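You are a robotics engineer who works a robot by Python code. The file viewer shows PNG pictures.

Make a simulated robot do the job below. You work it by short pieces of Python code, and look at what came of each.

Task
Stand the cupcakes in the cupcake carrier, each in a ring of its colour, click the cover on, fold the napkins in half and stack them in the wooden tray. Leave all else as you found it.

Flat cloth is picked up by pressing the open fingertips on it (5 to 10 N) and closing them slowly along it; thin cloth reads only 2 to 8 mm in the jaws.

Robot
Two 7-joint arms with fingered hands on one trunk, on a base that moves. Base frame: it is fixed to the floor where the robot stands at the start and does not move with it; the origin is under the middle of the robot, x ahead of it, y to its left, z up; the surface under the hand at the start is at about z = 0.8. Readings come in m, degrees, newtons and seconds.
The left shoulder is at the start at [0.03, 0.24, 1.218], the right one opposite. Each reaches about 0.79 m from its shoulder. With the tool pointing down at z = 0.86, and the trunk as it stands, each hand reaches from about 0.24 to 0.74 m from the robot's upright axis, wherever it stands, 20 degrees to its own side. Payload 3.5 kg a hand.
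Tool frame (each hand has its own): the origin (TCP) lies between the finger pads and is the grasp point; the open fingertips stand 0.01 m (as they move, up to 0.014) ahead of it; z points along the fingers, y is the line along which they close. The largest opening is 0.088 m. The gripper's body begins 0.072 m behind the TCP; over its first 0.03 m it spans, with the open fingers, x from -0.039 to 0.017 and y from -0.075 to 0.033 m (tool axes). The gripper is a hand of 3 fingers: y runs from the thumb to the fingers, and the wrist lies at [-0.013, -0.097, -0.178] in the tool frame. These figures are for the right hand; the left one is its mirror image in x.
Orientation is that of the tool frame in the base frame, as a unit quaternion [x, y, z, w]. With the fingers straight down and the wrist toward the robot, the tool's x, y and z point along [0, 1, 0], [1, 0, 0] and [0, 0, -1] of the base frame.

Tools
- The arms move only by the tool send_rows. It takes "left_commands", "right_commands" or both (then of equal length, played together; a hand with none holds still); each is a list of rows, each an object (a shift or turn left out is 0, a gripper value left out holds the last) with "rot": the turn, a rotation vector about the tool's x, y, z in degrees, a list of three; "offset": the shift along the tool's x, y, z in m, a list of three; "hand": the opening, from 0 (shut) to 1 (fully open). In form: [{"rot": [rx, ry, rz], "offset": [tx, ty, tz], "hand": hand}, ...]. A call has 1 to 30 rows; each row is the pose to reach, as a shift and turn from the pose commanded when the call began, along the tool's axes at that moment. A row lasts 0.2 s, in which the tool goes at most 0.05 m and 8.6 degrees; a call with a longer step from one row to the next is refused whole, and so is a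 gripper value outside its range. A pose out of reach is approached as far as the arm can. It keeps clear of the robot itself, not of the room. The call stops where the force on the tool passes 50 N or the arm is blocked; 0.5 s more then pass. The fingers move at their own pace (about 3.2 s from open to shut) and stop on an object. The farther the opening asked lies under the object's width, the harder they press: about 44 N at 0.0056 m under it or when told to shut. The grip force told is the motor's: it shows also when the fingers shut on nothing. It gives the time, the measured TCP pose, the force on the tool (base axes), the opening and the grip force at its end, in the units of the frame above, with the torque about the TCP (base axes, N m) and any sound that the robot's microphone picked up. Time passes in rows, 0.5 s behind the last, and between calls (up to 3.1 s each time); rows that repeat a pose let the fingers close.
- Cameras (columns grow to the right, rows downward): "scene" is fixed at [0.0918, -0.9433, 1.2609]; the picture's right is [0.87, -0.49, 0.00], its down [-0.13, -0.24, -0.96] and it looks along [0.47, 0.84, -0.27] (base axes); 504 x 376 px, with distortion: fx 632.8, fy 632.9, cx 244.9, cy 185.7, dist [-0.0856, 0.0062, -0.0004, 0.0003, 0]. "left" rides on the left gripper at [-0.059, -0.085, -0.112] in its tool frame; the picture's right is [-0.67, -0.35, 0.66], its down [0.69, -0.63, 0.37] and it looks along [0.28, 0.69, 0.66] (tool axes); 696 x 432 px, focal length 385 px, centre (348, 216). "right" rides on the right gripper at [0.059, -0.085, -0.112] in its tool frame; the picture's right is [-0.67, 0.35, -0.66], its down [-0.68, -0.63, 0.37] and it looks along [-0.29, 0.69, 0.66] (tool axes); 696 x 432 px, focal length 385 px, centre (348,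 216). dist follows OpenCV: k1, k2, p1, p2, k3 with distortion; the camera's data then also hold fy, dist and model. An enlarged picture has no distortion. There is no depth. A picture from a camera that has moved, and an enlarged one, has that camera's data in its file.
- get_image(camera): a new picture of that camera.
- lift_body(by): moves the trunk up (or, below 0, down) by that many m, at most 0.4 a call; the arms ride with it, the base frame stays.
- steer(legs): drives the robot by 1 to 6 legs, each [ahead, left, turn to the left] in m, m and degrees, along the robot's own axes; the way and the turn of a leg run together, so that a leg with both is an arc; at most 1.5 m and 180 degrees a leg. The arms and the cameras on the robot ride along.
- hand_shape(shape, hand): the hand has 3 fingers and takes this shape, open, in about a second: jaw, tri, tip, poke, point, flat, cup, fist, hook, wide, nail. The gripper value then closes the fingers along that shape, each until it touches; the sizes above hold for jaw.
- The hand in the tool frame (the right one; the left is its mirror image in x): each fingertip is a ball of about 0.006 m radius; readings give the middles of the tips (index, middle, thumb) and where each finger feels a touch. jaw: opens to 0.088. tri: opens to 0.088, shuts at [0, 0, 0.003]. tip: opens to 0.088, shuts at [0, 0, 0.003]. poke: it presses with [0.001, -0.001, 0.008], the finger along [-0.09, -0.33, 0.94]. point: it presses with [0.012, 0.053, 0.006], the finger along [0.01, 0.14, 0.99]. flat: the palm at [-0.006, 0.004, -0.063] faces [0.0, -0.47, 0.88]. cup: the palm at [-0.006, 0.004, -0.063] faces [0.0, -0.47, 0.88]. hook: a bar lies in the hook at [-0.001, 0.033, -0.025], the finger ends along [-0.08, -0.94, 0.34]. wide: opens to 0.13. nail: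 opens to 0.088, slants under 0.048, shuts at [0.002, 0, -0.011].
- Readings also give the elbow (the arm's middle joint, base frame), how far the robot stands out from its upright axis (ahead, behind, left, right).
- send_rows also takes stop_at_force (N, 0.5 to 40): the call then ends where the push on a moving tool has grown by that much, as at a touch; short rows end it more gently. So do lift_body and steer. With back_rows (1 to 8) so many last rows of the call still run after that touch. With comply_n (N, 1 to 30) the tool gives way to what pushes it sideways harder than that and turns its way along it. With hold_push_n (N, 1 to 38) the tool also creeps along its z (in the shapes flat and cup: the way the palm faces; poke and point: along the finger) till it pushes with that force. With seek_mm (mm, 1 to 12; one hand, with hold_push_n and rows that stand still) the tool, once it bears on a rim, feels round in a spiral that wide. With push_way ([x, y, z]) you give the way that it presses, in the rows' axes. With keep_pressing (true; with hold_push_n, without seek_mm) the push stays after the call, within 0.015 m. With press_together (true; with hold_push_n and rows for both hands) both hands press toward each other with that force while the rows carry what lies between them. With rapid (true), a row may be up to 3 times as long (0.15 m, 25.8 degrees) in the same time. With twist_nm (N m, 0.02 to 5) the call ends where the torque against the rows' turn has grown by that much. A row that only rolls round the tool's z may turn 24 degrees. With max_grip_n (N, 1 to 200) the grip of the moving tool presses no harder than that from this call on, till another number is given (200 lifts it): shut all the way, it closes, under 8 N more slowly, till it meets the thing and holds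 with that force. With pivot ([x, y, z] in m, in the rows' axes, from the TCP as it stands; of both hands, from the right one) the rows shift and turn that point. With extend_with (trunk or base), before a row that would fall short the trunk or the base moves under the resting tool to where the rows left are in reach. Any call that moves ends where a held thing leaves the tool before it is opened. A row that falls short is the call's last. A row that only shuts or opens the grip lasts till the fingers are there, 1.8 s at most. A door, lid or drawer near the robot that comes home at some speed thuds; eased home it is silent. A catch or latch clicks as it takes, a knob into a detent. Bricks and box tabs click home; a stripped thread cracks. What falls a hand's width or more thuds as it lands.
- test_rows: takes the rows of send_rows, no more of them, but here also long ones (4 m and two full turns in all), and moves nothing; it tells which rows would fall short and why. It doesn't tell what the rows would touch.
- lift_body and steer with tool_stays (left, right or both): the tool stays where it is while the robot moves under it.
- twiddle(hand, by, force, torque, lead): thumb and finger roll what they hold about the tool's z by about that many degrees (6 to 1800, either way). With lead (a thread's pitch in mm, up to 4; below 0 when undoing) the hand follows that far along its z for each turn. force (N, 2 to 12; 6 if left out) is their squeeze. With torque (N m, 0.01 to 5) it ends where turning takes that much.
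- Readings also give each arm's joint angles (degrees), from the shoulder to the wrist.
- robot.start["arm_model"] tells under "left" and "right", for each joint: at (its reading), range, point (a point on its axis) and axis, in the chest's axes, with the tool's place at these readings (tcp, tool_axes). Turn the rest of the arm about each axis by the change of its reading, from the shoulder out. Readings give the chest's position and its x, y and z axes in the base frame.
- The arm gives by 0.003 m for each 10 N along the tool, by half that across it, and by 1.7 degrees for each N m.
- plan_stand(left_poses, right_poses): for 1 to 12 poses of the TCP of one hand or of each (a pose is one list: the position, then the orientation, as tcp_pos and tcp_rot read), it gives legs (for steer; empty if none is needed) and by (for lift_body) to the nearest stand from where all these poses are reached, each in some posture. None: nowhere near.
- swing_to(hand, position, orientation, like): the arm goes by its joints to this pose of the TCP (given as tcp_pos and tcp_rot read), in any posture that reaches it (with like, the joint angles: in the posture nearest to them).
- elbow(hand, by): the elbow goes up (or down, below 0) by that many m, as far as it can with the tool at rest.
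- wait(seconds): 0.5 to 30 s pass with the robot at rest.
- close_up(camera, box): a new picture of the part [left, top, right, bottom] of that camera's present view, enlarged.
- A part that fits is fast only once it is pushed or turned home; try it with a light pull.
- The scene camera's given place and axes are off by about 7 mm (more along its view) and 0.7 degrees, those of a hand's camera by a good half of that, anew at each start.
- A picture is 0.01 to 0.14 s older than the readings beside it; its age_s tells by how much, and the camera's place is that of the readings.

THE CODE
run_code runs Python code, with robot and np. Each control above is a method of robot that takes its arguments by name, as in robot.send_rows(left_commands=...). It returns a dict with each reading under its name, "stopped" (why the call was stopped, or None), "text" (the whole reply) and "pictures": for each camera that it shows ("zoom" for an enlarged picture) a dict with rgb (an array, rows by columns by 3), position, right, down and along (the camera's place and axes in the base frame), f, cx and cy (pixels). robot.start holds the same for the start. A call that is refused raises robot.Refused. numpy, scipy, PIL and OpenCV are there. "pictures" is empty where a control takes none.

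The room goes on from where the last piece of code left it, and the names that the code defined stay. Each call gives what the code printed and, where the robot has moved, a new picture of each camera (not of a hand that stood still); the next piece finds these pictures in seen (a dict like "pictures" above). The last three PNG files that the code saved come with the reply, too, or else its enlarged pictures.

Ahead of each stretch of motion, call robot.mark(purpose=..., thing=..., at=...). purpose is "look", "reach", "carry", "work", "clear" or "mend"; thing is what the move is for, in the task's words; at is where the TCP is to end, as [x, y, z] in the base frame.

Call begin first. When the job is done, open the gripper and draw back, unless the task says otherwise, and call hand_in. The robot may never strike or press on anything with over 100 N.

Request:
begin()

```text
The code runs in /workdir/runs/start0.
time: 0.0
left_tcp_pos: [0.3447, 0.2125, 0.9222]
left_tcp_rot: [0.707, 0.707, 0.0, 0.0]
left_force: [0.0, 0.0, 0.0]
left_torque: [0.0, 0.0, 0.0]
left_finger_gap: 0.0876
left_grip_force: 0.1
left_shape: jaw
left_fingertips: [[-0.0056, 0.0488, 0.0016], [0.0092, 0.0501, 0.0038], [-0.0004, -0.0506, 0.0006]]
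left_joint angles: [-1.3, 6.5, -7.0, 142.1, 43.3, -123.4, 52.3]
left_elbow: [0.032, 0.271, 0.917]
right_tcp_pos: [0.444, -0.1439, 0.9339]
right_tcp_rot: [0.707, 0.707, -0.002, 0.002]
right_force: [0.0, 0.0, 0.0]
right_torque: [0.0, 0.0, 0.0]
right_finger_gap: 0.0876
right_grip_force: 0.1
right_shape: jaw
right_fingertips: [[0.0049, 0.0485, 0.0015], [-0.0094, 0.0499, 0.0031], [-0.0004, -0.0496, 0.0007]]
right_joint angles: [17.5, -4.5, -8.6, 121.7, 31.3, -121.9, 50.8]
right_elbow: [0.128, -0.206, 0.932]
trunk travel left (down, up): [-0.295, 0.16]
robot x, y, heading: [-0.0014, 0.0013, -0.1]
stands out: [0.51, 0.23, 0.32, 0.3]
chest position: [-0.0075, 0.0004, 1.2193]
chest axes: [[0.9975, 0.0, -0.0704], [0.0, 1.0, -0.0003], [0.0704, 0.0003, 0.9975]]
at 0 s; pictures: scene, right, left
```

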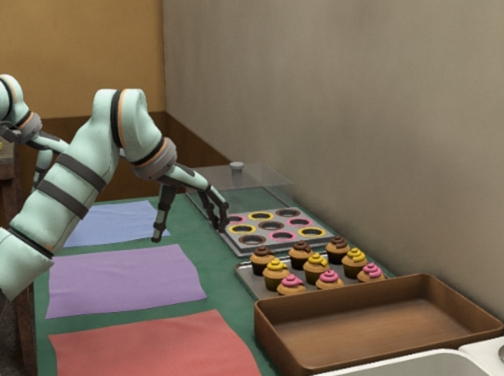

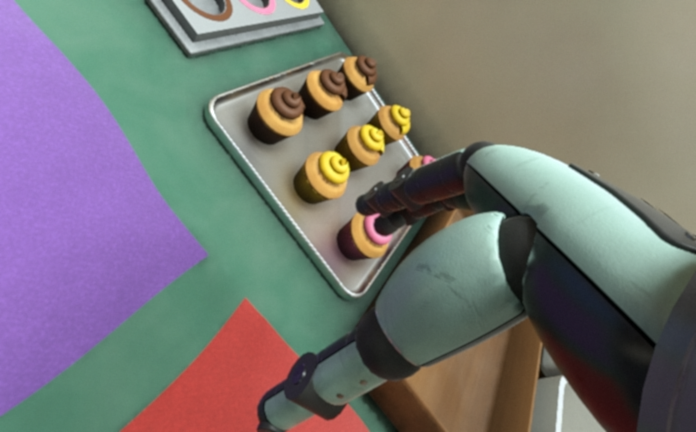

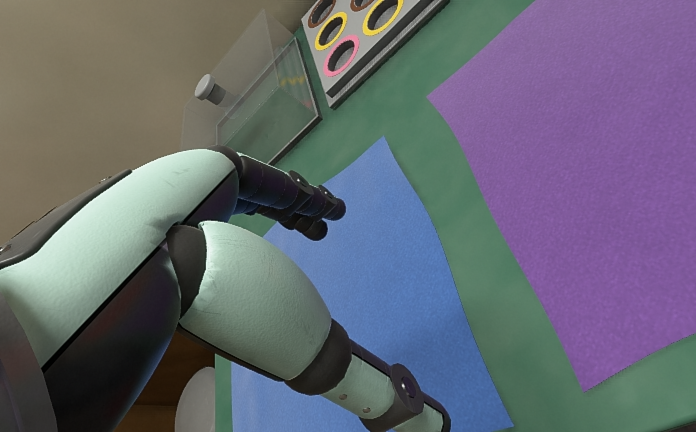

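```python
import numpy as np, cv2, json
from PIL import Image
S=robot.start
print(S.keys())
for k,v in S['pictures'].items():
    print(k,{a:(b if a!='rgb' else b.shape) for a,b in v.items()})
print(S['arm_model'])
z=robot.close_up(camera='scene',box=[200,150,400,300])
print(z['text'])
print({a:(b if a!='rgb' else b.shape) for a,b in z['pictures']['zoom'].items()})
z2=robot.close_up(camera='scene',box=[230,240,504,376])
z3=robot.close_up(camera='scene',box=[20,170,290,376])
```

```text
dict_keys(['stopped', 'text', 'time', 'left_tcp_pos', 'left_tcp_rot', 'left_force', 'left_torque', 'left_finger_gap', 'left_grip_force', 'left_shape', 'left_fingertips', 'left_joint angles', 'left_elbow', 'right_tcp_pos', 'right_tcp_rot', 'right_force', 'right_torque', 'right_finger_gap', 'right_grip_force', 'right_shape', 'right_fingertips', 'right_joint angles', 'right_elbow', 'trunk travel left (down, up)', 'robot x, y, heading', 'stands out', 'chest position', 'chest axes', 'pictures', 'arm_model'])
scene {'position': array([ 0.0918, -0.9433,  1.2609]), 'right': array([ 0.8736, -0.4866,  0.    ]), 'down': array([-0.1333, -0.2393, -0.9618]), 'along': array([ 0.468 ,  0.8402, -0.2739]), 'f': 632.8, 'cx': 244.9, 'cy': 185.7, 'fy': 632.9, 'dist': array([-0.0856,  0.0062, -0.0004,  0.0003,  0.    ]), 'model': 'radial', 'age_s': 0.063, 'rgb': (376, 504, 3)}
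right {'position': array([ 0.3595, -0.0836,  1.0453]), 'right': array([ 0.3486, -0.6664,  0.659 ]), 'down': array([-0.6295, -0.6874, -0.3622]), 'along': array([ 0.6944, -0.2886, -0.6591]), 'f': 384.7, 'cx': 348.0, 'cy': 216.0, 'age_s': 0.023, 'rgb': (432, 696, 3)}
left {'position': array([0.2605, 0.1537, 1.0347]), 'right': array([-0.349 , -0.6707, -0.6546]), 'down': array([-0.6303,  0.6849, -0.3658]), 'along': array([ 0.6936,  0.2849, -0.6616]), 'f': 384.7, 'cx': 348.0, 'cy': 216.0, 'age_s': 0.045, 'rgb': (432, 696, 3)}
{'left': {'at': [-1.3, 6.54, -7.02, 142.06, 43.26, -123.42, 52.26], 'range': [[-66.0, 170.0], [-23.0, 147.0], [-147.0, 147.0], [2.0, 144.0], [-164.0, 164.0], [-164.0, 164.0], [-172.0, 172.0]], 'point': [[0.0383, 0.1726, 0.0012], [0.0378, 0.24, 0.0012], [0.036, 0.2503, -0.0885], [0.0602, 0.2711, -0.2989], [0.1398, 0.2558, -0.2476], [0.2617, 0.2246, -0.0994], [0.2978, 0.2246, -0.1408]], 'axis': [[0.0004, -0.9552, -0.2958], [0.9998, 0.0067, -0.0203], [0.0209, -0.1142, 0.9932], [-0.118, -0.9868, -0.111], [-0.6269, 0.1607, -0.7624], [-0.845, -0.5298, -0.0729], [-0.6571, 0.0001, 0.7538]], 'slides': [False, False, False, False, False, False, False], 'tcp': [0.3709, 0.2119, -0.2699], 'tool_axes': [[0.0002, 1.0, 0.0001], [0.9975, -0.0002, 0.0711], [0.0711, 0.0001, -0.9975]]}, 'right': {'at': [17.54, -4.55, -8.6, 121.68, 31.29, -121.94, 50.75], 'range': [[-66.0, 170.0], [-23.0, 147.0], [-147.0, 147.0], [2.0, 144.0], [-164.0, 164.0], [-164.0, 164.0], [-172.0, 172.0]], 'point': [[0.0383, -0.1734, 0.001], [0.0443, -0.2405, 0.0019], [0.0697, -0.2322, -0.0844], [0.1557, -0.2059, -0.2772], [0.2352, -0.1861, -0.2273], [0.3596, -0.1564, -0.0809], [0.3958, -0.1566, -0.1223]], 'axis': [[-0.0004, -0.9554, 0.2952], [-0.9531, -0.089, -0.2892], [0.2812, 0.0924, -0.9552], [0.253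, -0.9673, -0.019], [0.6401, 0.1526, 0.753], [0.8336, -0.5483, 0.0668], [0.6579, -0.0037, -0.7531]], 'slides': [False, False, False, False, False, False, False], 'tcp': [0.4691, -0.1445, -0.2513], 'tool_axes': [[0.0009, 1.0, -0.0041], [0.9974, -0.0006, 0.0722], [0.0722, -0.0041, -0.9974]]}}
2.49 times; it has an f, cx and cy of its own
{'position': array([ 0.0918, -0.9433,  1.2609]), 'right': array([ 0.8736, -0.4866,  0.    ]), 'down': array([-0.1333, -0.2393, -0.9618]), 'along': array([ 0.468 ,  0.8402, -0.2739]), 'f': 1576.6, 'cx': 113.3, 'cy': 89.2, 'age_s': 0.063, 'rgb': (376, 504, 3)}
at 0 s; pictures: 002_zoom.png, 003_zoom.png, 004_zoom.png
```

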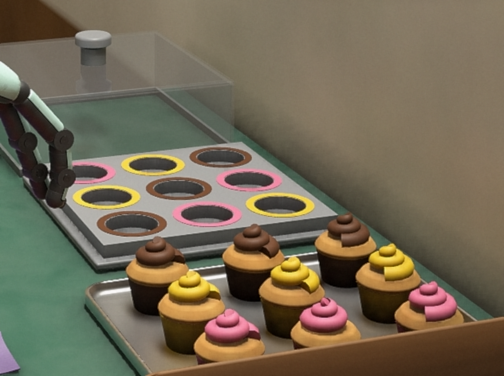

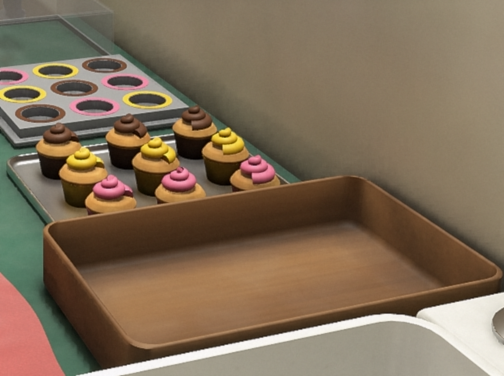

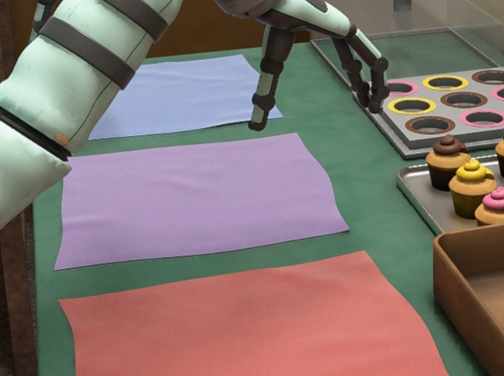

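```python
from scipy.spatial.transform import Rotation as Rot
def ray(P,u,v):
    fy=P.get('fy',P['f'])
    if 'dist' in P:
        K=np.array([[P['f'],0,P['cx']],[0,fy,P['cy']],[0,0,1]])
        x,y=cv2.undistortPoints(np.array([[[u,v]]],float),K,np.array(P['dist']))[0,0]
    else:
        x=(u-P['cx'])/P['f'];y=(v-P['cy'])/fy
    d=P['along']+x*P['right']+y*P['down']
    return np.array(P['position']),d/np.linalg.norm(d)
def onz(P,u,v,z):
    o,d=ray(P,u,v); return o+d*(z-o[2])/d[2]
def proj(P,p):
    q=np.array(p)-P['position']; a=q@P['along']; x=q@P['right']/a; y=q@P['down']/a
    if 'dist' in P:
        k1,k2,p1,p2,k3=P['dist']; r2=x*x+y*y; f=1+k1*r2+k2*r2*r2
        x,y=x*f+2*p1*x*y+p2*(r2+2*x*x), y*f+p1*(r2+2*y*y)+2*p2*x*y
    return np.array([P['cx']+P['f']*x,P['cy']+P.get('fy',P['f'])*y])
def tri(obs):
    A=np.zeros((3,3));b=np.zeros(3);rs=[]
    for P,u,v in obs:
        o,d=ray(P,u,v);M=np.eye(3)-np.outer(d,d);A+=M;b+=M@o;rs.append((o,d))
    p=np.linalg.solve(A,b)
    return p,[round(float(np.linalg.norm(np.cross(p-o,d))),4) for o,d in rs]
def zoom(cam,box):
    return robot.close_up(camera=cam,box=box)['pictures']['zoom']
def save(P,name,scale=1):
    im=P['rgb'] if isinstance(P,dict) else P
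    if scale!=1: im=cv2.resize(im,None,fx=scale,fy=scale,interpolation=cv2.INTER_CUBIC)
    Image.fromarray(np.ascontiguousarray(im).astype(np.uint8)).save(name)
np.set_printoptions(precision=4,suppress=True)
P0=S['pictures']
ZA=z['pictures']['zoom'];ZB=z2['pictures']['zoom'];ZC=z3['pictures']['zoom']
R1=zoom('right',[190,30,480,310])
L1=zoom('left',[170,0,470,180])
R2=zoom('right',[120,0,360,140])
save(R1,'a.png',1.5);save(L1,'b.png',1.5);save(R2,'c.png',1.5)
```

```text
at 0 s; pictures: a.png, b.png, c.png
```

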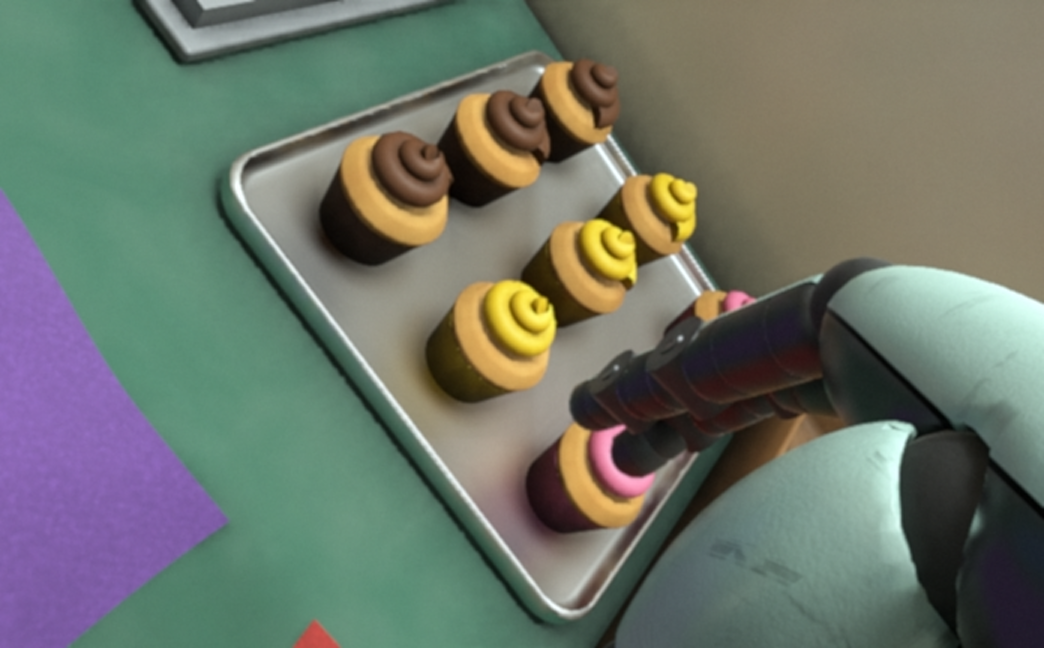

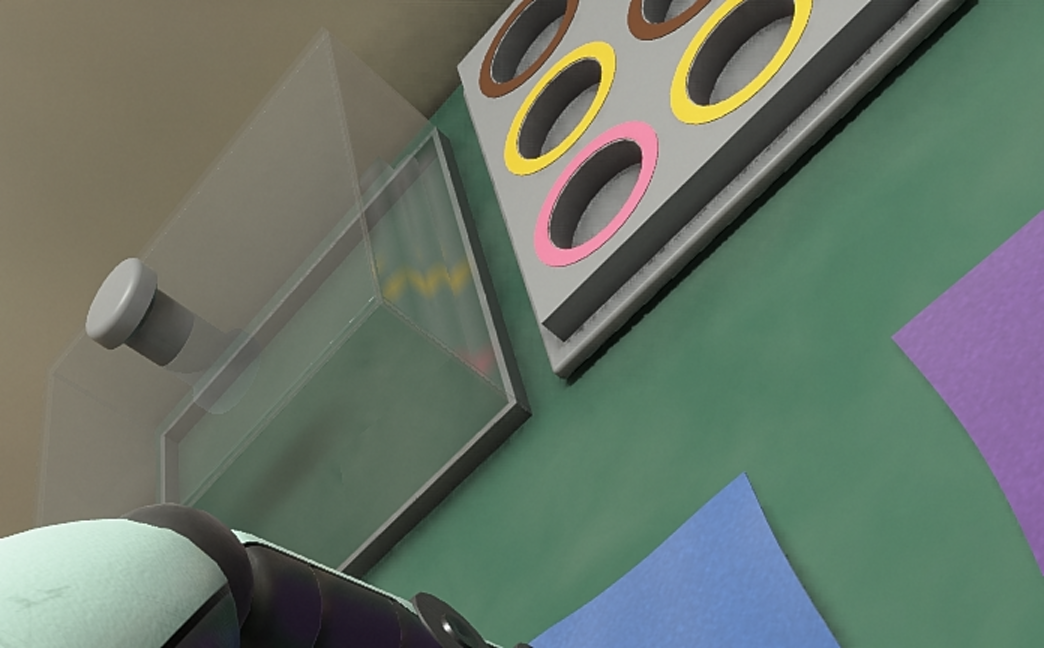

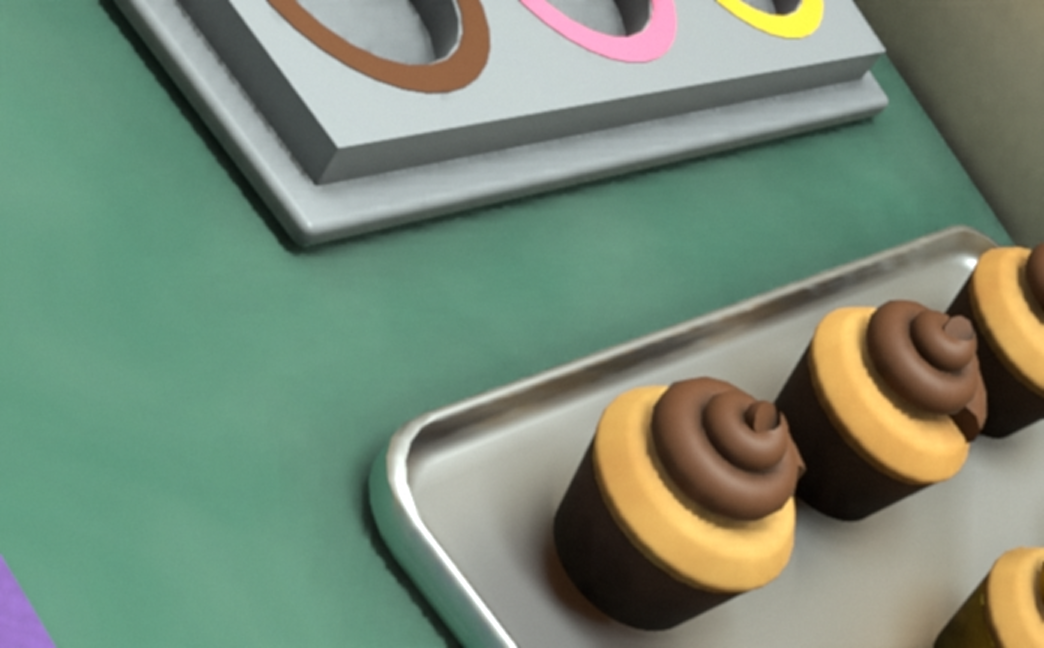

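```python
Lf,Rt,Sc=P0['left'],P0['right'],P0['scene']
s=1/1.5
print('purple FL',tri([(L1,892*s,338*s),(ZC,297,133)]))
print('purple FR',tri([(R1,229*s,521*s),(ZC,349,231)]))
print('red FL',tri([(R1,316*s,620*s),(ZC,366,251)]))
print('blue FR',tri([(L1,745*s,473*s),(ZC,283,117)]))
print('carrier top NR',tri([(R2,337*s,148*s),(ZA,101,246)]))
print('carrier top FR',tri([(R2,886*s,52*s),(ZA,338,214)]))
print('carrier top FL',tri([(L1,458*s,68*s),(ZA,242,142)]))
print('knob top',tri([(L1,113*s,301*s),(ZA,93,35)]))
print('cover top FR',tri([(L1,326*s,30*s),(ZA,233,82)]))
tips={'b1':((432,152),(157,238)),'b2':((535,103),(253,226)),'b3':((606,72),(345,215)),'y1':((541,304),(192,272)),'y2':((625,238),(293,258)),'y3':((685,187),(390,245))}
for k,(a,b) in tips.items():
    print(k,tri([(R1,a[0]*s,a[1]*s),(ZA,*b)]))
Z1=zoom('scene',[215,195,335,265]);Z2=zoom('scene',[235,230,395,310]);Z3=zoom('scene',[170,150,310,240])
save(Z1,'a.png',2);save(Z2,'b.png',2);save(Z3,'c.png',2)
```

```text
purple FL (array([0.5387, 0.1326, 0.8086]), [0.0046, 0.0046])
purple FR (array([ 0.4853, -0.1127,  0.8128]), [0.0005, 0.0005])
red FL (array([ 0.482 , -0.1507,  0.8103]), [0.0016, 0.0016])
blue FR (array([0.5429, 0.182 , 0.8102]), [0.0047, 0.0047])
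carrier top NR (array([0.6062, 0.0015, 0.8335]), [0.0023, 0.0023])
carrier top FR (array([ 0.7947, -0.0324,  0.8316]), [0.0056, 0.0056])
carrier top FL (array([0.8368, 0.1633, 0.8265]), [0.0071, 0.0071])
knob top (array([0.7638, 0.3038, 0.9017]), [0.0078, 0.0078])
cover top FR (array([0.8426, 0.1876, 0.8743]), [0.0077, 0.0077])
b1 (array([ 0.605 , -0.0789,  0.8657]), [0.004, 0.004])
b2 (array([ 0.6757, -0.0912,  0.8649]), [0.0042, 0.0042])
b3 (array([ 0.7456, -0.1038,  0.8629]), [0.0057, 0.0057])
y1 (array([ 0.5959, -0.1384,  0.864 ]), [0.0042, 0.0042])
y2 (array([ 0.6658, -0.1521,  0.8636]), [0.0052, 0.0052])
y3 (array([ 0.7369, -0.1648,  0.8624]), [0.0061, 0.0061])
at 0 s; pictures: a.png, b.png, c.png
```

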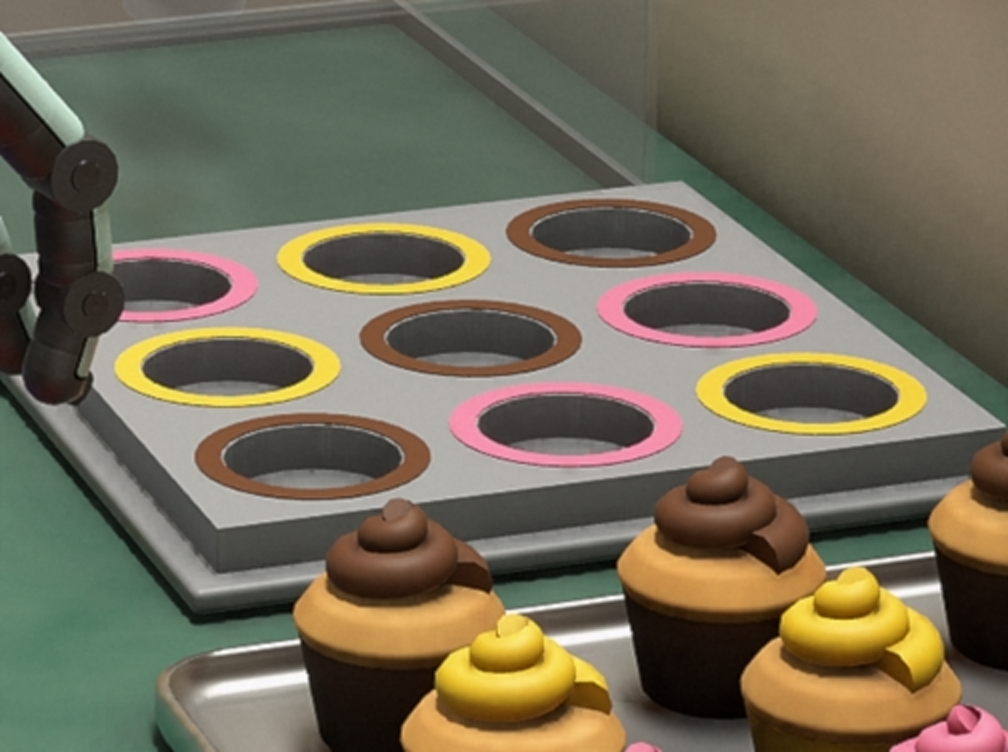

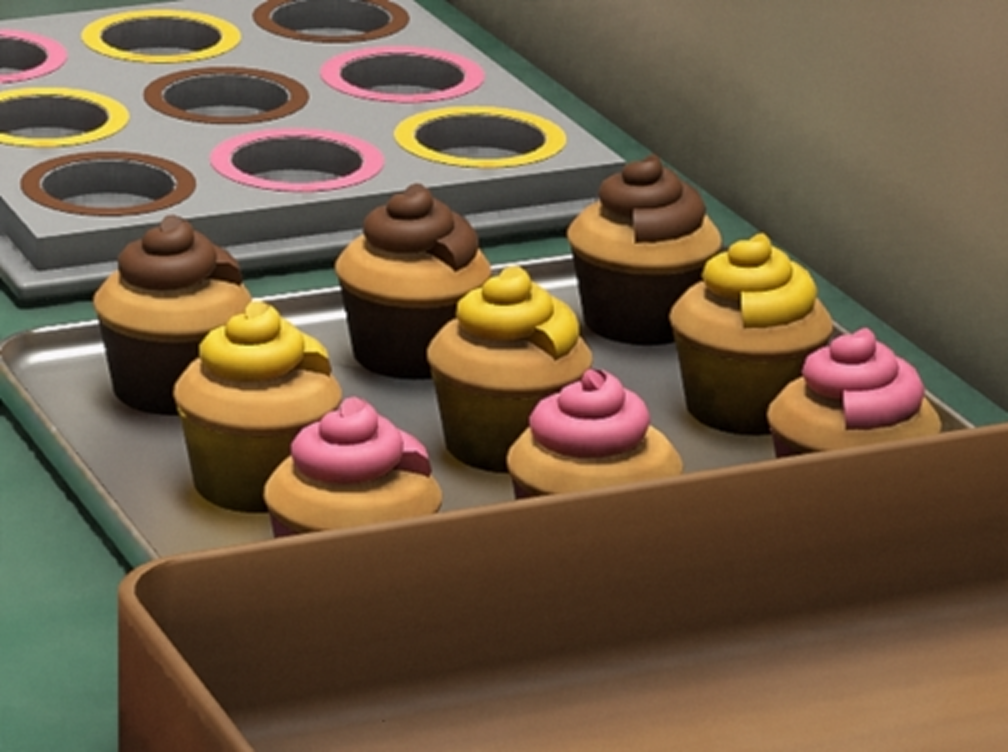

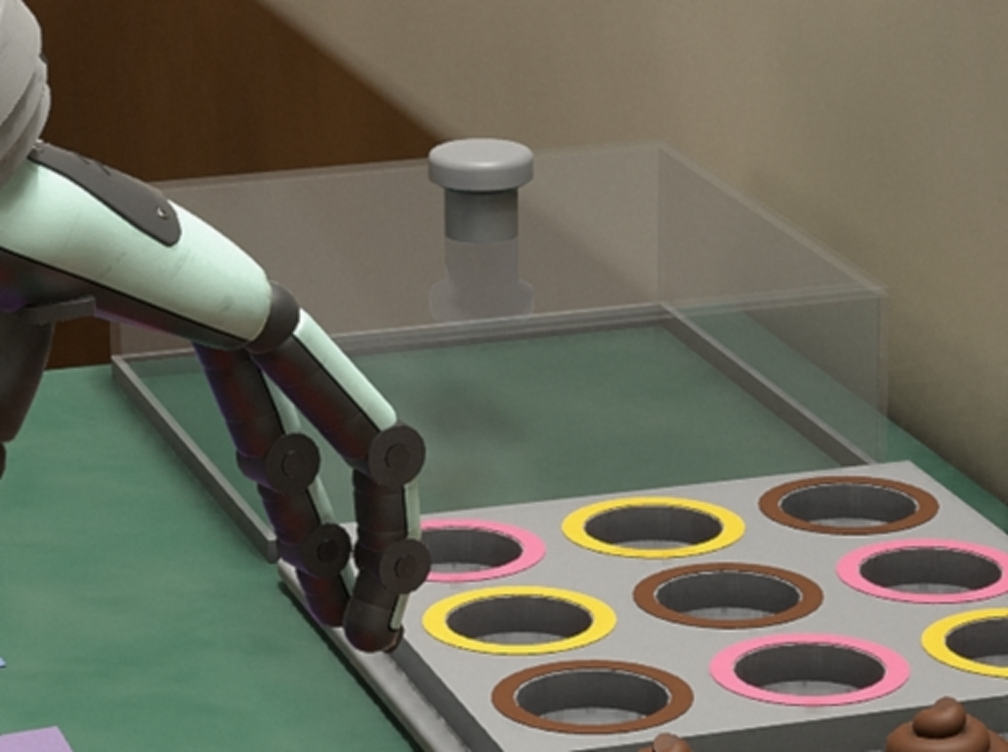

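```python
zt=0.808
for n,(P,u,v) in {'edge1':(ZC,33,200),'edge2':(ZC,38,370),'purpleNR':(ZC,54,270),'purpleNL':(ZC,70,157),'purpleNL_l':(Lf,585,391),'redNL':(ZC,59,299),'blueNR':(Lf,514,427),'blueFL':(ZC,244,55),'tabL1':(Lf,215,357),'tabL2':(Lf,215,430),'wall1':(Rt,322,15),'wall2':(Rt,352,52),'wall3':(Sc,395,275),'wall4':(Sc,296,200)}.items():
    print(n,onz(P,u,v,zt))
for zz in (0.85,0.86):
  for n,(P,u,v) in {'trayNL':(ZB,40,224),'trayFL':(ZB,357,174),'trayFR':(ZB,512,279),'trayNR':(ZB,132,350)}.items():
    print(n,onz(P,u,v,zz))
def qdown(yaw):
    # fingers down, tool y (thumb->fingers) along heading yaw
    y=np.array([np.cos(np.radians(yaw)),np.sin(np.radians(yaw)),0]);z=np.array([0,0,-1.]);x=np.cross(y,z)
    return Rot.from_matrix(np.c_[x,y,z])
for yaw in (-10,35):
  for p in ([0.80,0.14,0.86],[0.77,0.0,0.86],[0.745,-0.1,0.85],[0.73,-0.22,0.85],[0.6,-0.08,0.85]):
    r=robot.plan_stand(right_poses=[list(p)+list(qdown(yaw).as_quat())])
    print(yaw,p,r['text'])
Z4=zoom('scene',[0,60,200,376]);save(Z4,'a.png',2)
Z5=zoom('scene',[330,290,504,376]);save(Z5,'b.png',2)
Z6=zoom('left',[100,300,330,432]);save(Z6,'c.png',1)
```

```text
edge1 [0.2563 0.1026 0.808 ]
edge2 [ 0.2013 -0.1954  0.808 ]
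purpleNR [ 0.2434 -0.0495  0.808 ]
purpleNL [0.3116 0.194  0.808 ]
purpleNL_l [0.2958 0.1874 0.808 ]
redNL [ 0.2364 -0.1006  0.808 ]
blueNR [0.2996 0.2272 0.808 ]
blueFL [0.5986 0.4445 0.808 ]
tabL1 [0.4927 0.4594 0.808 ]
tabL2 [0.425  0.4723 0.808 ]
wall1 [ 0.8207 -0.0303  0.808 ]
wall2 [ 0.8201 -0.0848  0.808 ]
wall3 [ 0.8173 -0.182   0.808 ]
wall4 [0.9122 0.2753 0.808 ]
trayNL [ 0.5067 -0.2201  0.85  ]
trayFL [ 0.801  -0.2712  0.85  ]
trayFR [ 0.7625 -0.4645  0.85  ]
trayNR [ 0.4685 -0.4072  0.85  ]
trayNL [ 0.4966 -0.2377  0.86  ]
trayFL [ 0.7837 -0.2875  0.86  ]
trayFR [ 0.7462 -0.4762  0.86  ]
trayNR [ 0.4593 -0.4202  0.86  ]
-10 [0.8, 0.14, 0.86] legs: [[0.0, 0.0, 60.0]]
by: -0.2
-10 [0.77, 0.0, 0.86] legs: [[0.075, 0.0, 0.0], [0.0, 0.0, 15.0]]
by: -0.2
-10 [0.745, -0.1, 0.85] legs: [[0.075, 0.0, 0.0], [0.0, 0.0, 15.0]]
by: -0.1
-10 [0.73, -0.22, 0.85] legs: [[0.075, 0.0, 0.0]]
by: -0.2
-10 [0.6, -0.08, 0.85] legs: []
by: -0.1
35 [0.8, 0.14, 0.86] legs: [[0.0, 0.0, 60.0]]
by: -0.2
35 [0.77, 0.0, 0.86] legs: [[0.075, 0.0, 0.0], [0.0, 0.0, 15.0]]
by: -0.2
35 [0.745, -0.1, 0.85] legs: [[0.075, 0.0, 0.0], [0.0, 0.0, 15.0]]
by: -0.2
35 [0.73, -0.22, 0.85] legs: [[0.075, 0.0, 0.0]]
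by: -0.2
35 [0.6, -0.08, 0.85] legs: []
by: -0.1
at 0 s; pictures: scene, a.png, b.png, c.png
```

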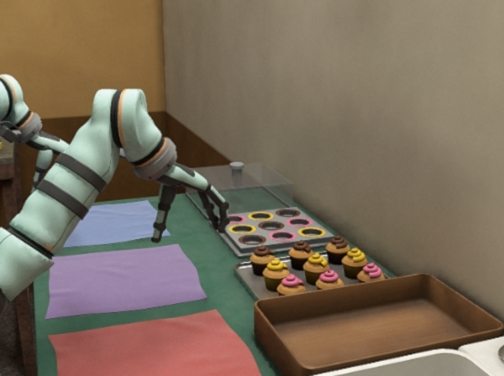

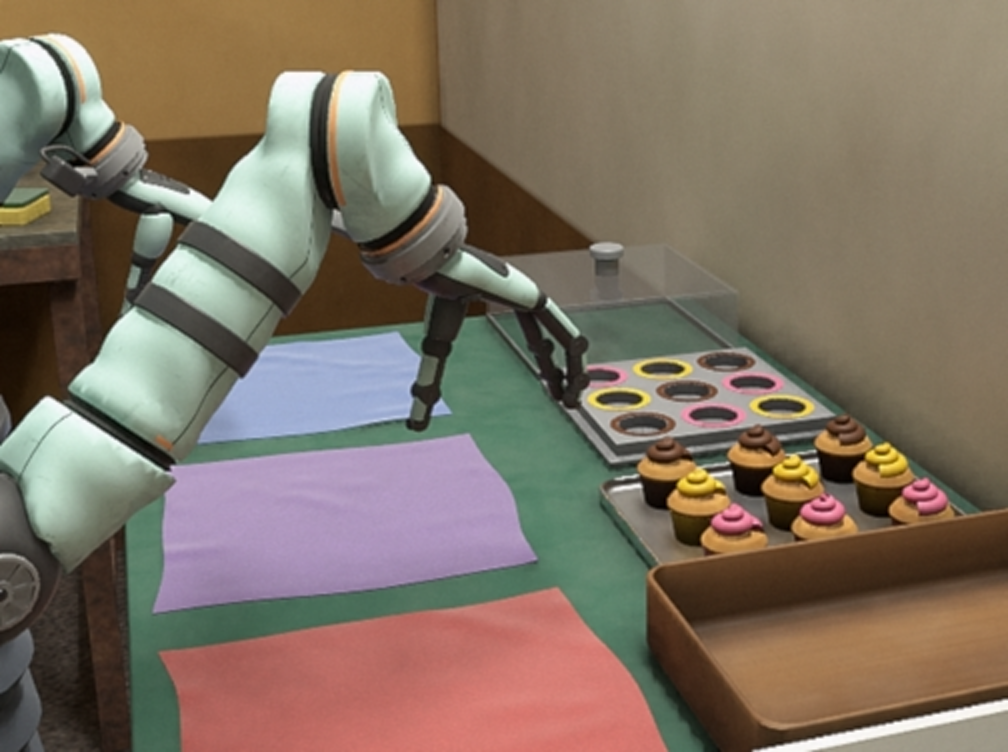

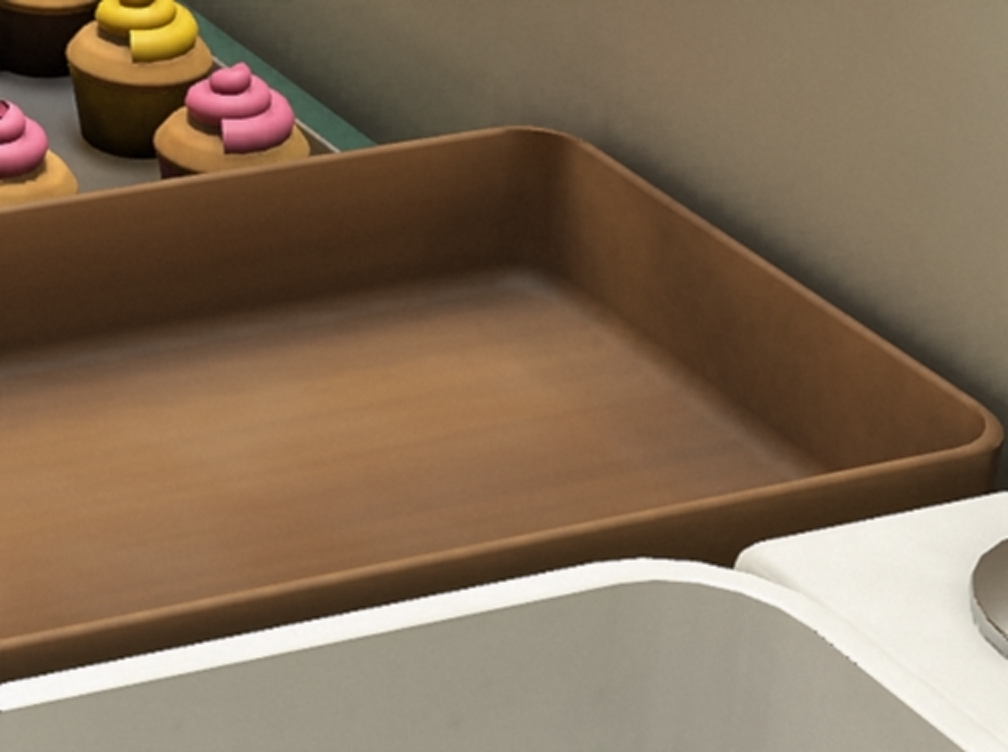

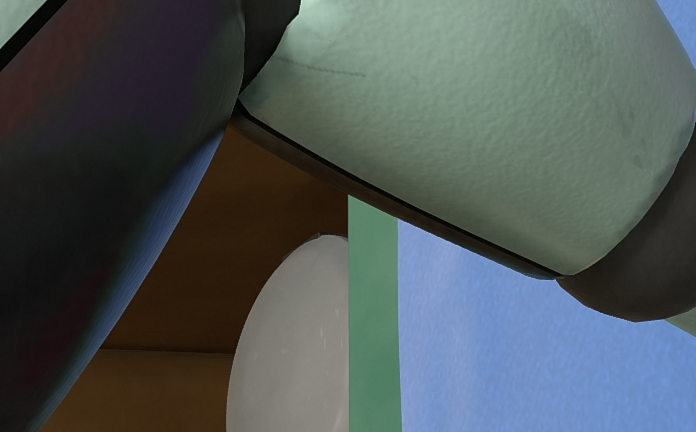

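```python
ST=dict(S)
def pose(h,st=None):
    st=st or ST
    return np.array(st[h+'_tcp_pos']),Rot.from_quat(st[h+'_tcp_rot'])
def row(p0,R0,p,R,hand=None):
    d={'offset':[float(x) for x in R0.inv().apply(np.array(p)-p0)],'rot':[float(x) for x in np.degrees((R0.inv()*R).as_rotvec())]}
    if hand is not None: d['hand']=float(hand)
    return d
for h,p,yaw in [('right',[0.6,-0.08,0.85],-10),('right',[0.68,-0.09,0.85],-10),('right',[0.745,-0.1,0.85],-10),('right',[0.8,0.14,0.86],-10),('left',[0.8,0.14,0.86],-10),('left',[0.75,0.3,0.9],-10)]:
    p0,R0=pose(h)
    r=robot.test_rows(**{h+'_commands':[row(p0,R0,p,qdown(yaw))]})
    print(h,p,r['text']);print([k for k in r])
Z7=zoom('scene',[0,250,100,376]);save(Z7,'a.png',2)
Z8=zoom('left',[560,340,696,432]);save(Z8,'b.png',1)
```

```text
right [0.6, -0.08, 0.85] every row is in reach
right fingertips at the last pose, as now bent (base frame): [[0.648, -0.084, 0.85], [0.647, -0.098, 0.849], [0.55, -0.072, 0.851]]
['stopped', 'text', 'every row is in reach', 'right fingertips at the last pose, as now bent (base frame)', 'pictures']
right [0.68, -0.09, 0.85] every row is in reach
right fingertips at the last pose, as now bent (base frame): [[0.728, -0.094, 0.85], [0.727, -0.108, 0.849], [0.63, -0.082, 0.851]]
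['stopped', 'text', 'every row is in reach', 'right fingertips at the last pose, as now bent (base frame)', 'pictures']
right [0.745, -0.1, 0.85] right hand would fall short: row 1 (row 1: the arm is stretched; short by 0.053 m and 1.0 degrees; the last pose is in reach with the trunk moved by -0.2 m; with extend_with the robot looks for a place from which the rows are in reach)
right fingertips at the last pose, as now bent (base frame): [[0.793, -0.104, 0.85], [0.792, -0.118, 0.849], [0.695, -0.092, 0.851]]
['stopped', 'text', 'right hand would fall short', 'right fingertips at the last pose, as now bent (base frame)', 'pictures']
right [0.8, 0.14, 0.86] right hand would fall short: row 1 (row 1: the arm is stretched; short by 0.187 m and 4.0 degrees; no clear posture reaches the last pose from here; it does with the base 0.2 m ahead and 0.0 to the left and the trunk moved by -0.15; with extend_with the robot looks for a place from which the rows are in reach)
right fingertips at the last pose, as now bent (base frame): [[0.848, 0.136, 0.86], [0.847, 0.122, 0.859], [0.75, 0.148, 0.861]]
['stopped', 'text', 'right hand would fall short', 'right fingertips at the last pose, as now bent (base frame)', 'pictures']
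left [0.8, 0.14, 0.86] left hand would fall short: row 1 (row 1: the arm is stretched; short by 0.096 m and 2.0 degrees; the last pose is in reach with the trunk moved by -0.2 m; with extend_with the robot looks for a place from which the rows are in reach)
left fingertips at the last pose, as now bent (base frame): [[0.846, 0.126, 0.86], [0.85, 0.14, 0.859], [0.75, 0.148, 0.861]]
['stopped', 'text', 'left hand would fall short', 'left fingertips at the last pose, as now bent (base frame)', 'pictures']
left [0.75, 0.3, 0.9] left hand would fall short: row 1 (row 1: the arm is stretched; short by 0.041 m and 1.0 degrees; the last pose is in reach with the trunk moved by -0.2 m; with extend_with the robot looks for a place from which the rows are in reach)
left fingertips at the last pose, as now bent (base frame): [[0.797, 0.286, 0.9], [0.8, 0.3, 0.899], [0.7, 0.308, 0.901]]
['stopped', 'text', 'left hand would fall short', 'left fingertips at the last pose, as now bent (base frame)', 'pictures']
at 0 s; pictures: scene, a.png, b.png
```

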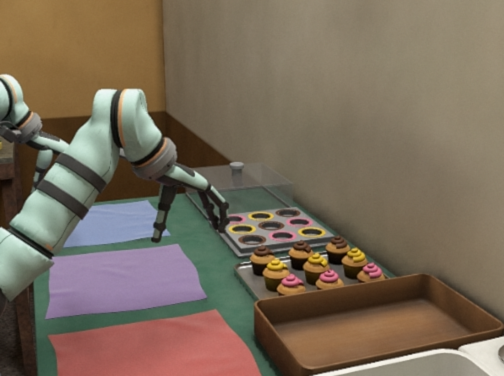

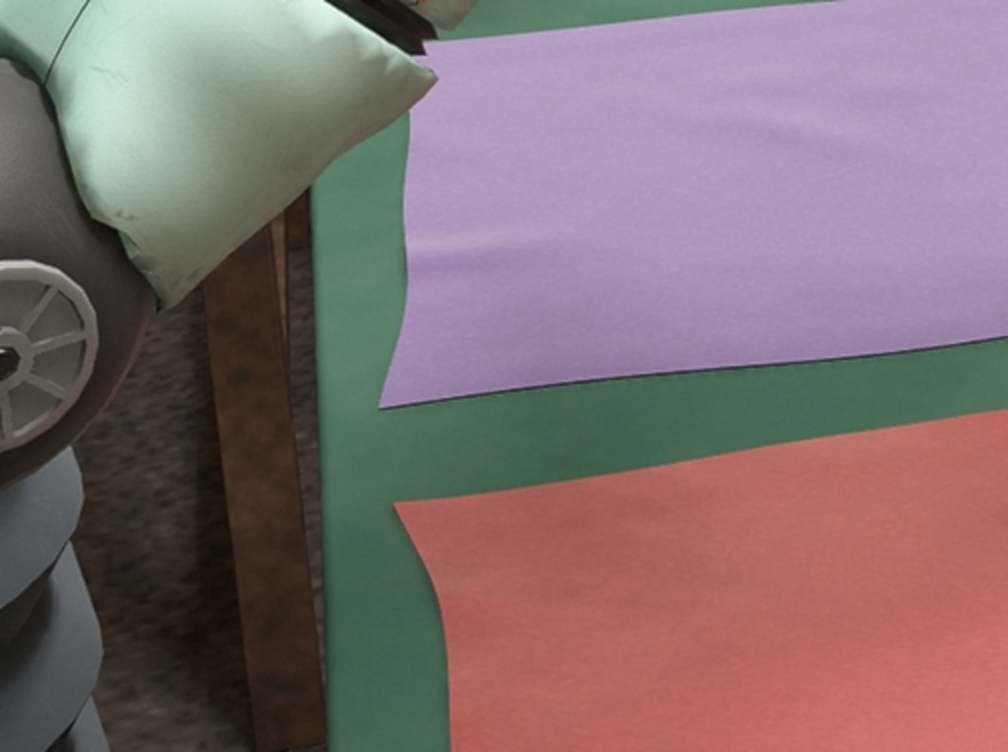

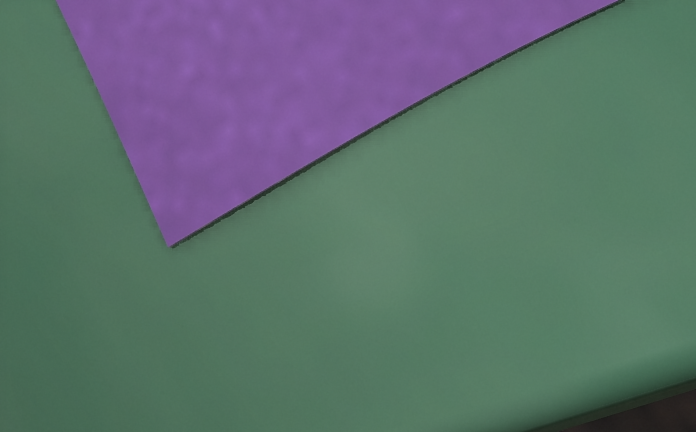

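```python
for u,v in [(104,655),(84,490),(110,745)]:
    o,d=ray(Z7,u/2,v/2)
    # closest approach to upright axis
    t=-(o[:2]@d[:2])/(d[:2]@d[:2]);p=o+t*d
    print(p,np.linalg.norm(p[:2]))
# fingertips in the pictures
def tipsW(h,st):
    p,R=pose(h,st);return p+R.apply(np.array(st[h+'_fingertips']))
Zr=zoom('right',[330,160,450,250]);Zl=zoom('left',[270,170,390,260]);Zs=zoom('scene',[140,190,240,260])
def draw(P,pts,r=None,col=(255,0,0),scale=1,im=None):
    if im is None:
        im=cv2.resize(P['rgb'],None,fx=scale,fy=scale,interpolation=cv2.INTER_CUBIC).copy()
    for p in pts:
        uv=(proj(P,p)+0.5)*scale-0.5
        rr=3 if r is None else r*P['f']/((np.array(p)-P['position'])@P['along'])*scale
        cv2.circle(im,(int(round(uv[0]*16)),int(round(uv[1]*16))),int(rr*16),col,1,cv2.LINE_AA,4)
    return im
save(draw(Zr,tipsW('right',S),0.006),'a.png');save(draw(Zl,tipsW('left',S),0.006),'b.png');save(draw(Zs,tipsW('right',S),0.006,scale=2),'c.png')
```

```text
[ 0.174  -0.0154  0.7379] 0.17470761176938174
[ 0.1741 -0.0154  0.7861] 0.17474909300727917
[ 0.1728 -0.0151  0.7112] 0.17350109759116872
at 0 s; pictures: a.png, b.png, c.png
```

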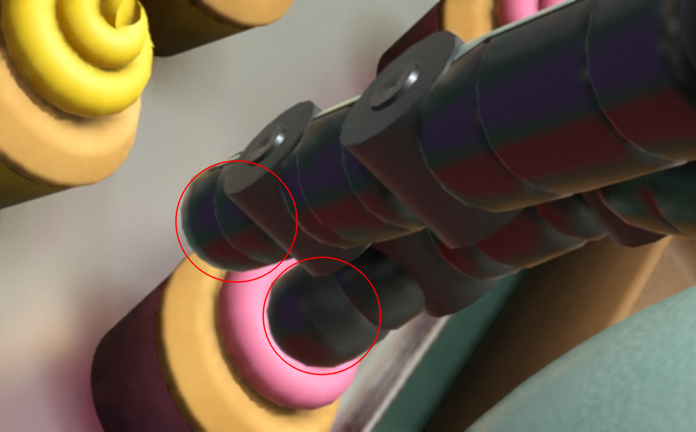

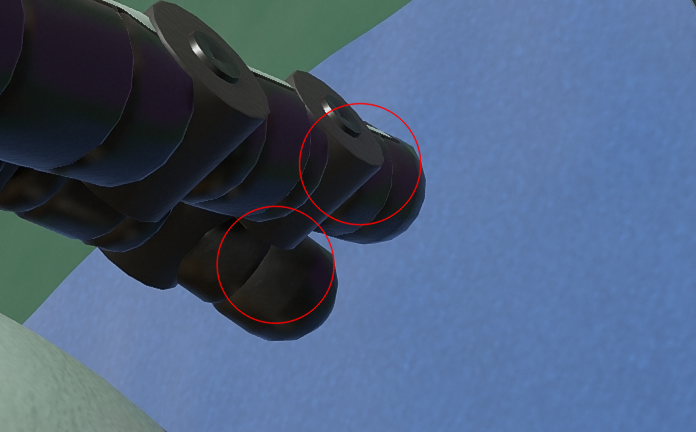

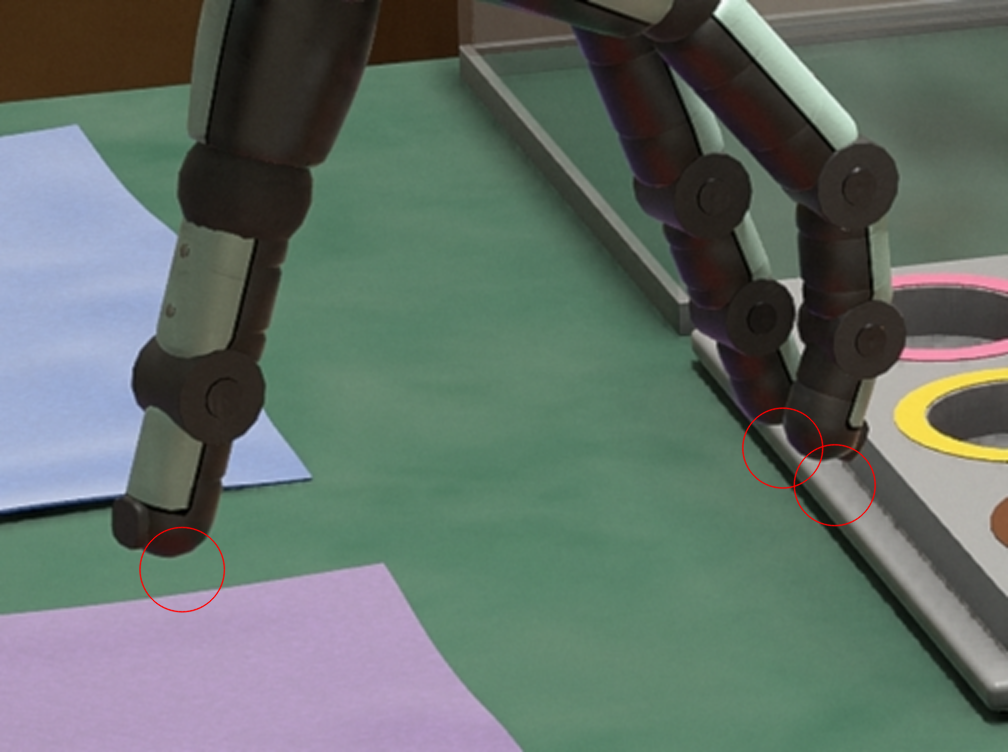

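```python
import re,time
p0,R0=pose('right')
t0=time.time()
for zz in (0.75,0.85,0.95):
  last=None
  for x in np.arange(0.66,0.92,0.02):
    r=robot.test_rows(right_commands=[row(p0,R0,[x,-0.24,zz],qdown(0))])
    t=r['text'].split('\n')[0]
    m=re.search(r'short by ([\d.]+) m.*?;(.*?)(; with extend|\)$)',t)
    print(zz,round(x,2),(m.group(1),m.group(2)) if m else t)
print(time.time()-t0)
```

```text
0.75 0.66 ('0.005', ' the last pose is in reach with the trunk moved by -0.1 m')
0.75 0.68 ('0.022', ' the last pose is in reach with the trunk moved by -0.1 m')
0.75 0.7 ('0.04', ' the last pose is in reach with the trunk moved by -0.15 m')
0.75 0.72 ('0.058', ' the last pose is in reach with the trunk moved by -0.15 m')
0.75 0.74 ('0.077', ' the last pose is in reach with the trunk moved by -0.2 m')
0.75 0.76 ('0.095', ' the last pose is in reach with the trunk moved by -0.2 m')
0.75 0.78 ('0.113', ' the last pose is in reach with the trunk moved by -0.25 m')
0.75 0.8 ('0.132', ' the last pose is in reach with the trunk moved by -0.25 m')
0.75 0.82 ('0.15', ' the last pose is in reach with the trunk moved by -0.25 m')
0.75 0.84 ('0.168', ' the last pose is in reach with the trunk moved by -0.25 m')
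0.75 0.86 ('0.187', ' no clear posture reaches the last pose from here; it does with the base 0.2 m ahead and 0.0 to the left and the trunk moved by -0.15')
0.75 0.88 ('0.205', ' no clear posture reaches the last pose from here; it does with the base 0.2 m ahead and 0.0 to the left and the trunk moved by -0.15')
0.75 0.9 ('0.224', ' no clear posture reaches the last pose from here; it does with the base 0.2 m ahead and 0.0 to the left and the trunk moved by -0.15')
0.85 0.66 every row is in reach
0.85 0.68 every row is in reach
0.85 0.7 every row is in reach
0.85 0.72 ('0.017', ' the last pose is in reach with the trunk moved by -0.1 m')
0.85 0.74 ('0.036', ' the last pose is in reach with the trunk moved by -0.15 m')
0.85 0.76 ('0.056', ' the last pose is in reach with the trunk moved by -0.2 m')
0.85 0.78 ('0.075', ' the last pose is in reach with the trunk moved by -0.25 m')
0.85 0.8 ('0.095', ' the last pose is in reach with the trunk moved by -0.25 m')
0.85 0.82 ('0.115', ' the last pose is in reach with the trunk moved by -0.2 m')
0.85 0.84 ('0.134', ' the last pose is in reach with the trunk moved by -0.25 m')
0.85 0.86 ('0.153', ' no clear posture reaches the last pose from here; it does with the base 0.2 m ahead and 0.0 to the left and the trunk moved by -0.15')
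0.85 0.88 ('0.173', ' no clear posture reaches the last pose from here; it does with the base 0.2 m ahead and 0.0 to the left and the trunk moved by -0.15')
0.85 0.9 ('0.194', ' no clear posture reaches the last pose from here; it does with the base 0.2 m ahead and 0.0 to the left and the trunk moved by -0.15')
0.95 0.66 every row is in reach
0.95 0.68 every row is in reach
0.95 0.7 every row is in reach
0.95 0.72 every row is in reach
0.95 0.74 ('0.01', ' the last pose is in reach with the trunk moved by -0.15 m')
0.95 0.76 ('0.031', ' the last pose is in reach with the trunk moved by -0.2 m')
0.95 0.78 ('0.052', ' the last pose is in reach with the trunk moved by -0.15 m')
0.95 0.8 ('0.073', ' the last pose is in reach with the trunk moved by -0.2 m')
0.95 0.82 ('0.093', ' the last pose is in reach with the trunk moved by -0.25 m')
0.95 0.84 ('0.114', ' no clear posture reaches the last pose from here; it does with the base 0.1 m ahead and 0.0 to the left and the trunk moved by -0.15')
0.95 0.86 ('0.134', ' no clear posture reaches the last pose from here; it does with the base 0.2 m ahead and 0.0 to the left')
0.95 0.88 ('0.154', ' no clear posture reaches the last pose from here; it does with the base 0.2 m ahead and 0.0 to the left')
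0.95 0.9 ('0.175', ' no clear posture reaches the last pose from here; it does with the base 0.2 m ahead and 0.0 to the left and the trunk moved by -0.15')
6.307614088058472
at 0 s; pictures: scene
```

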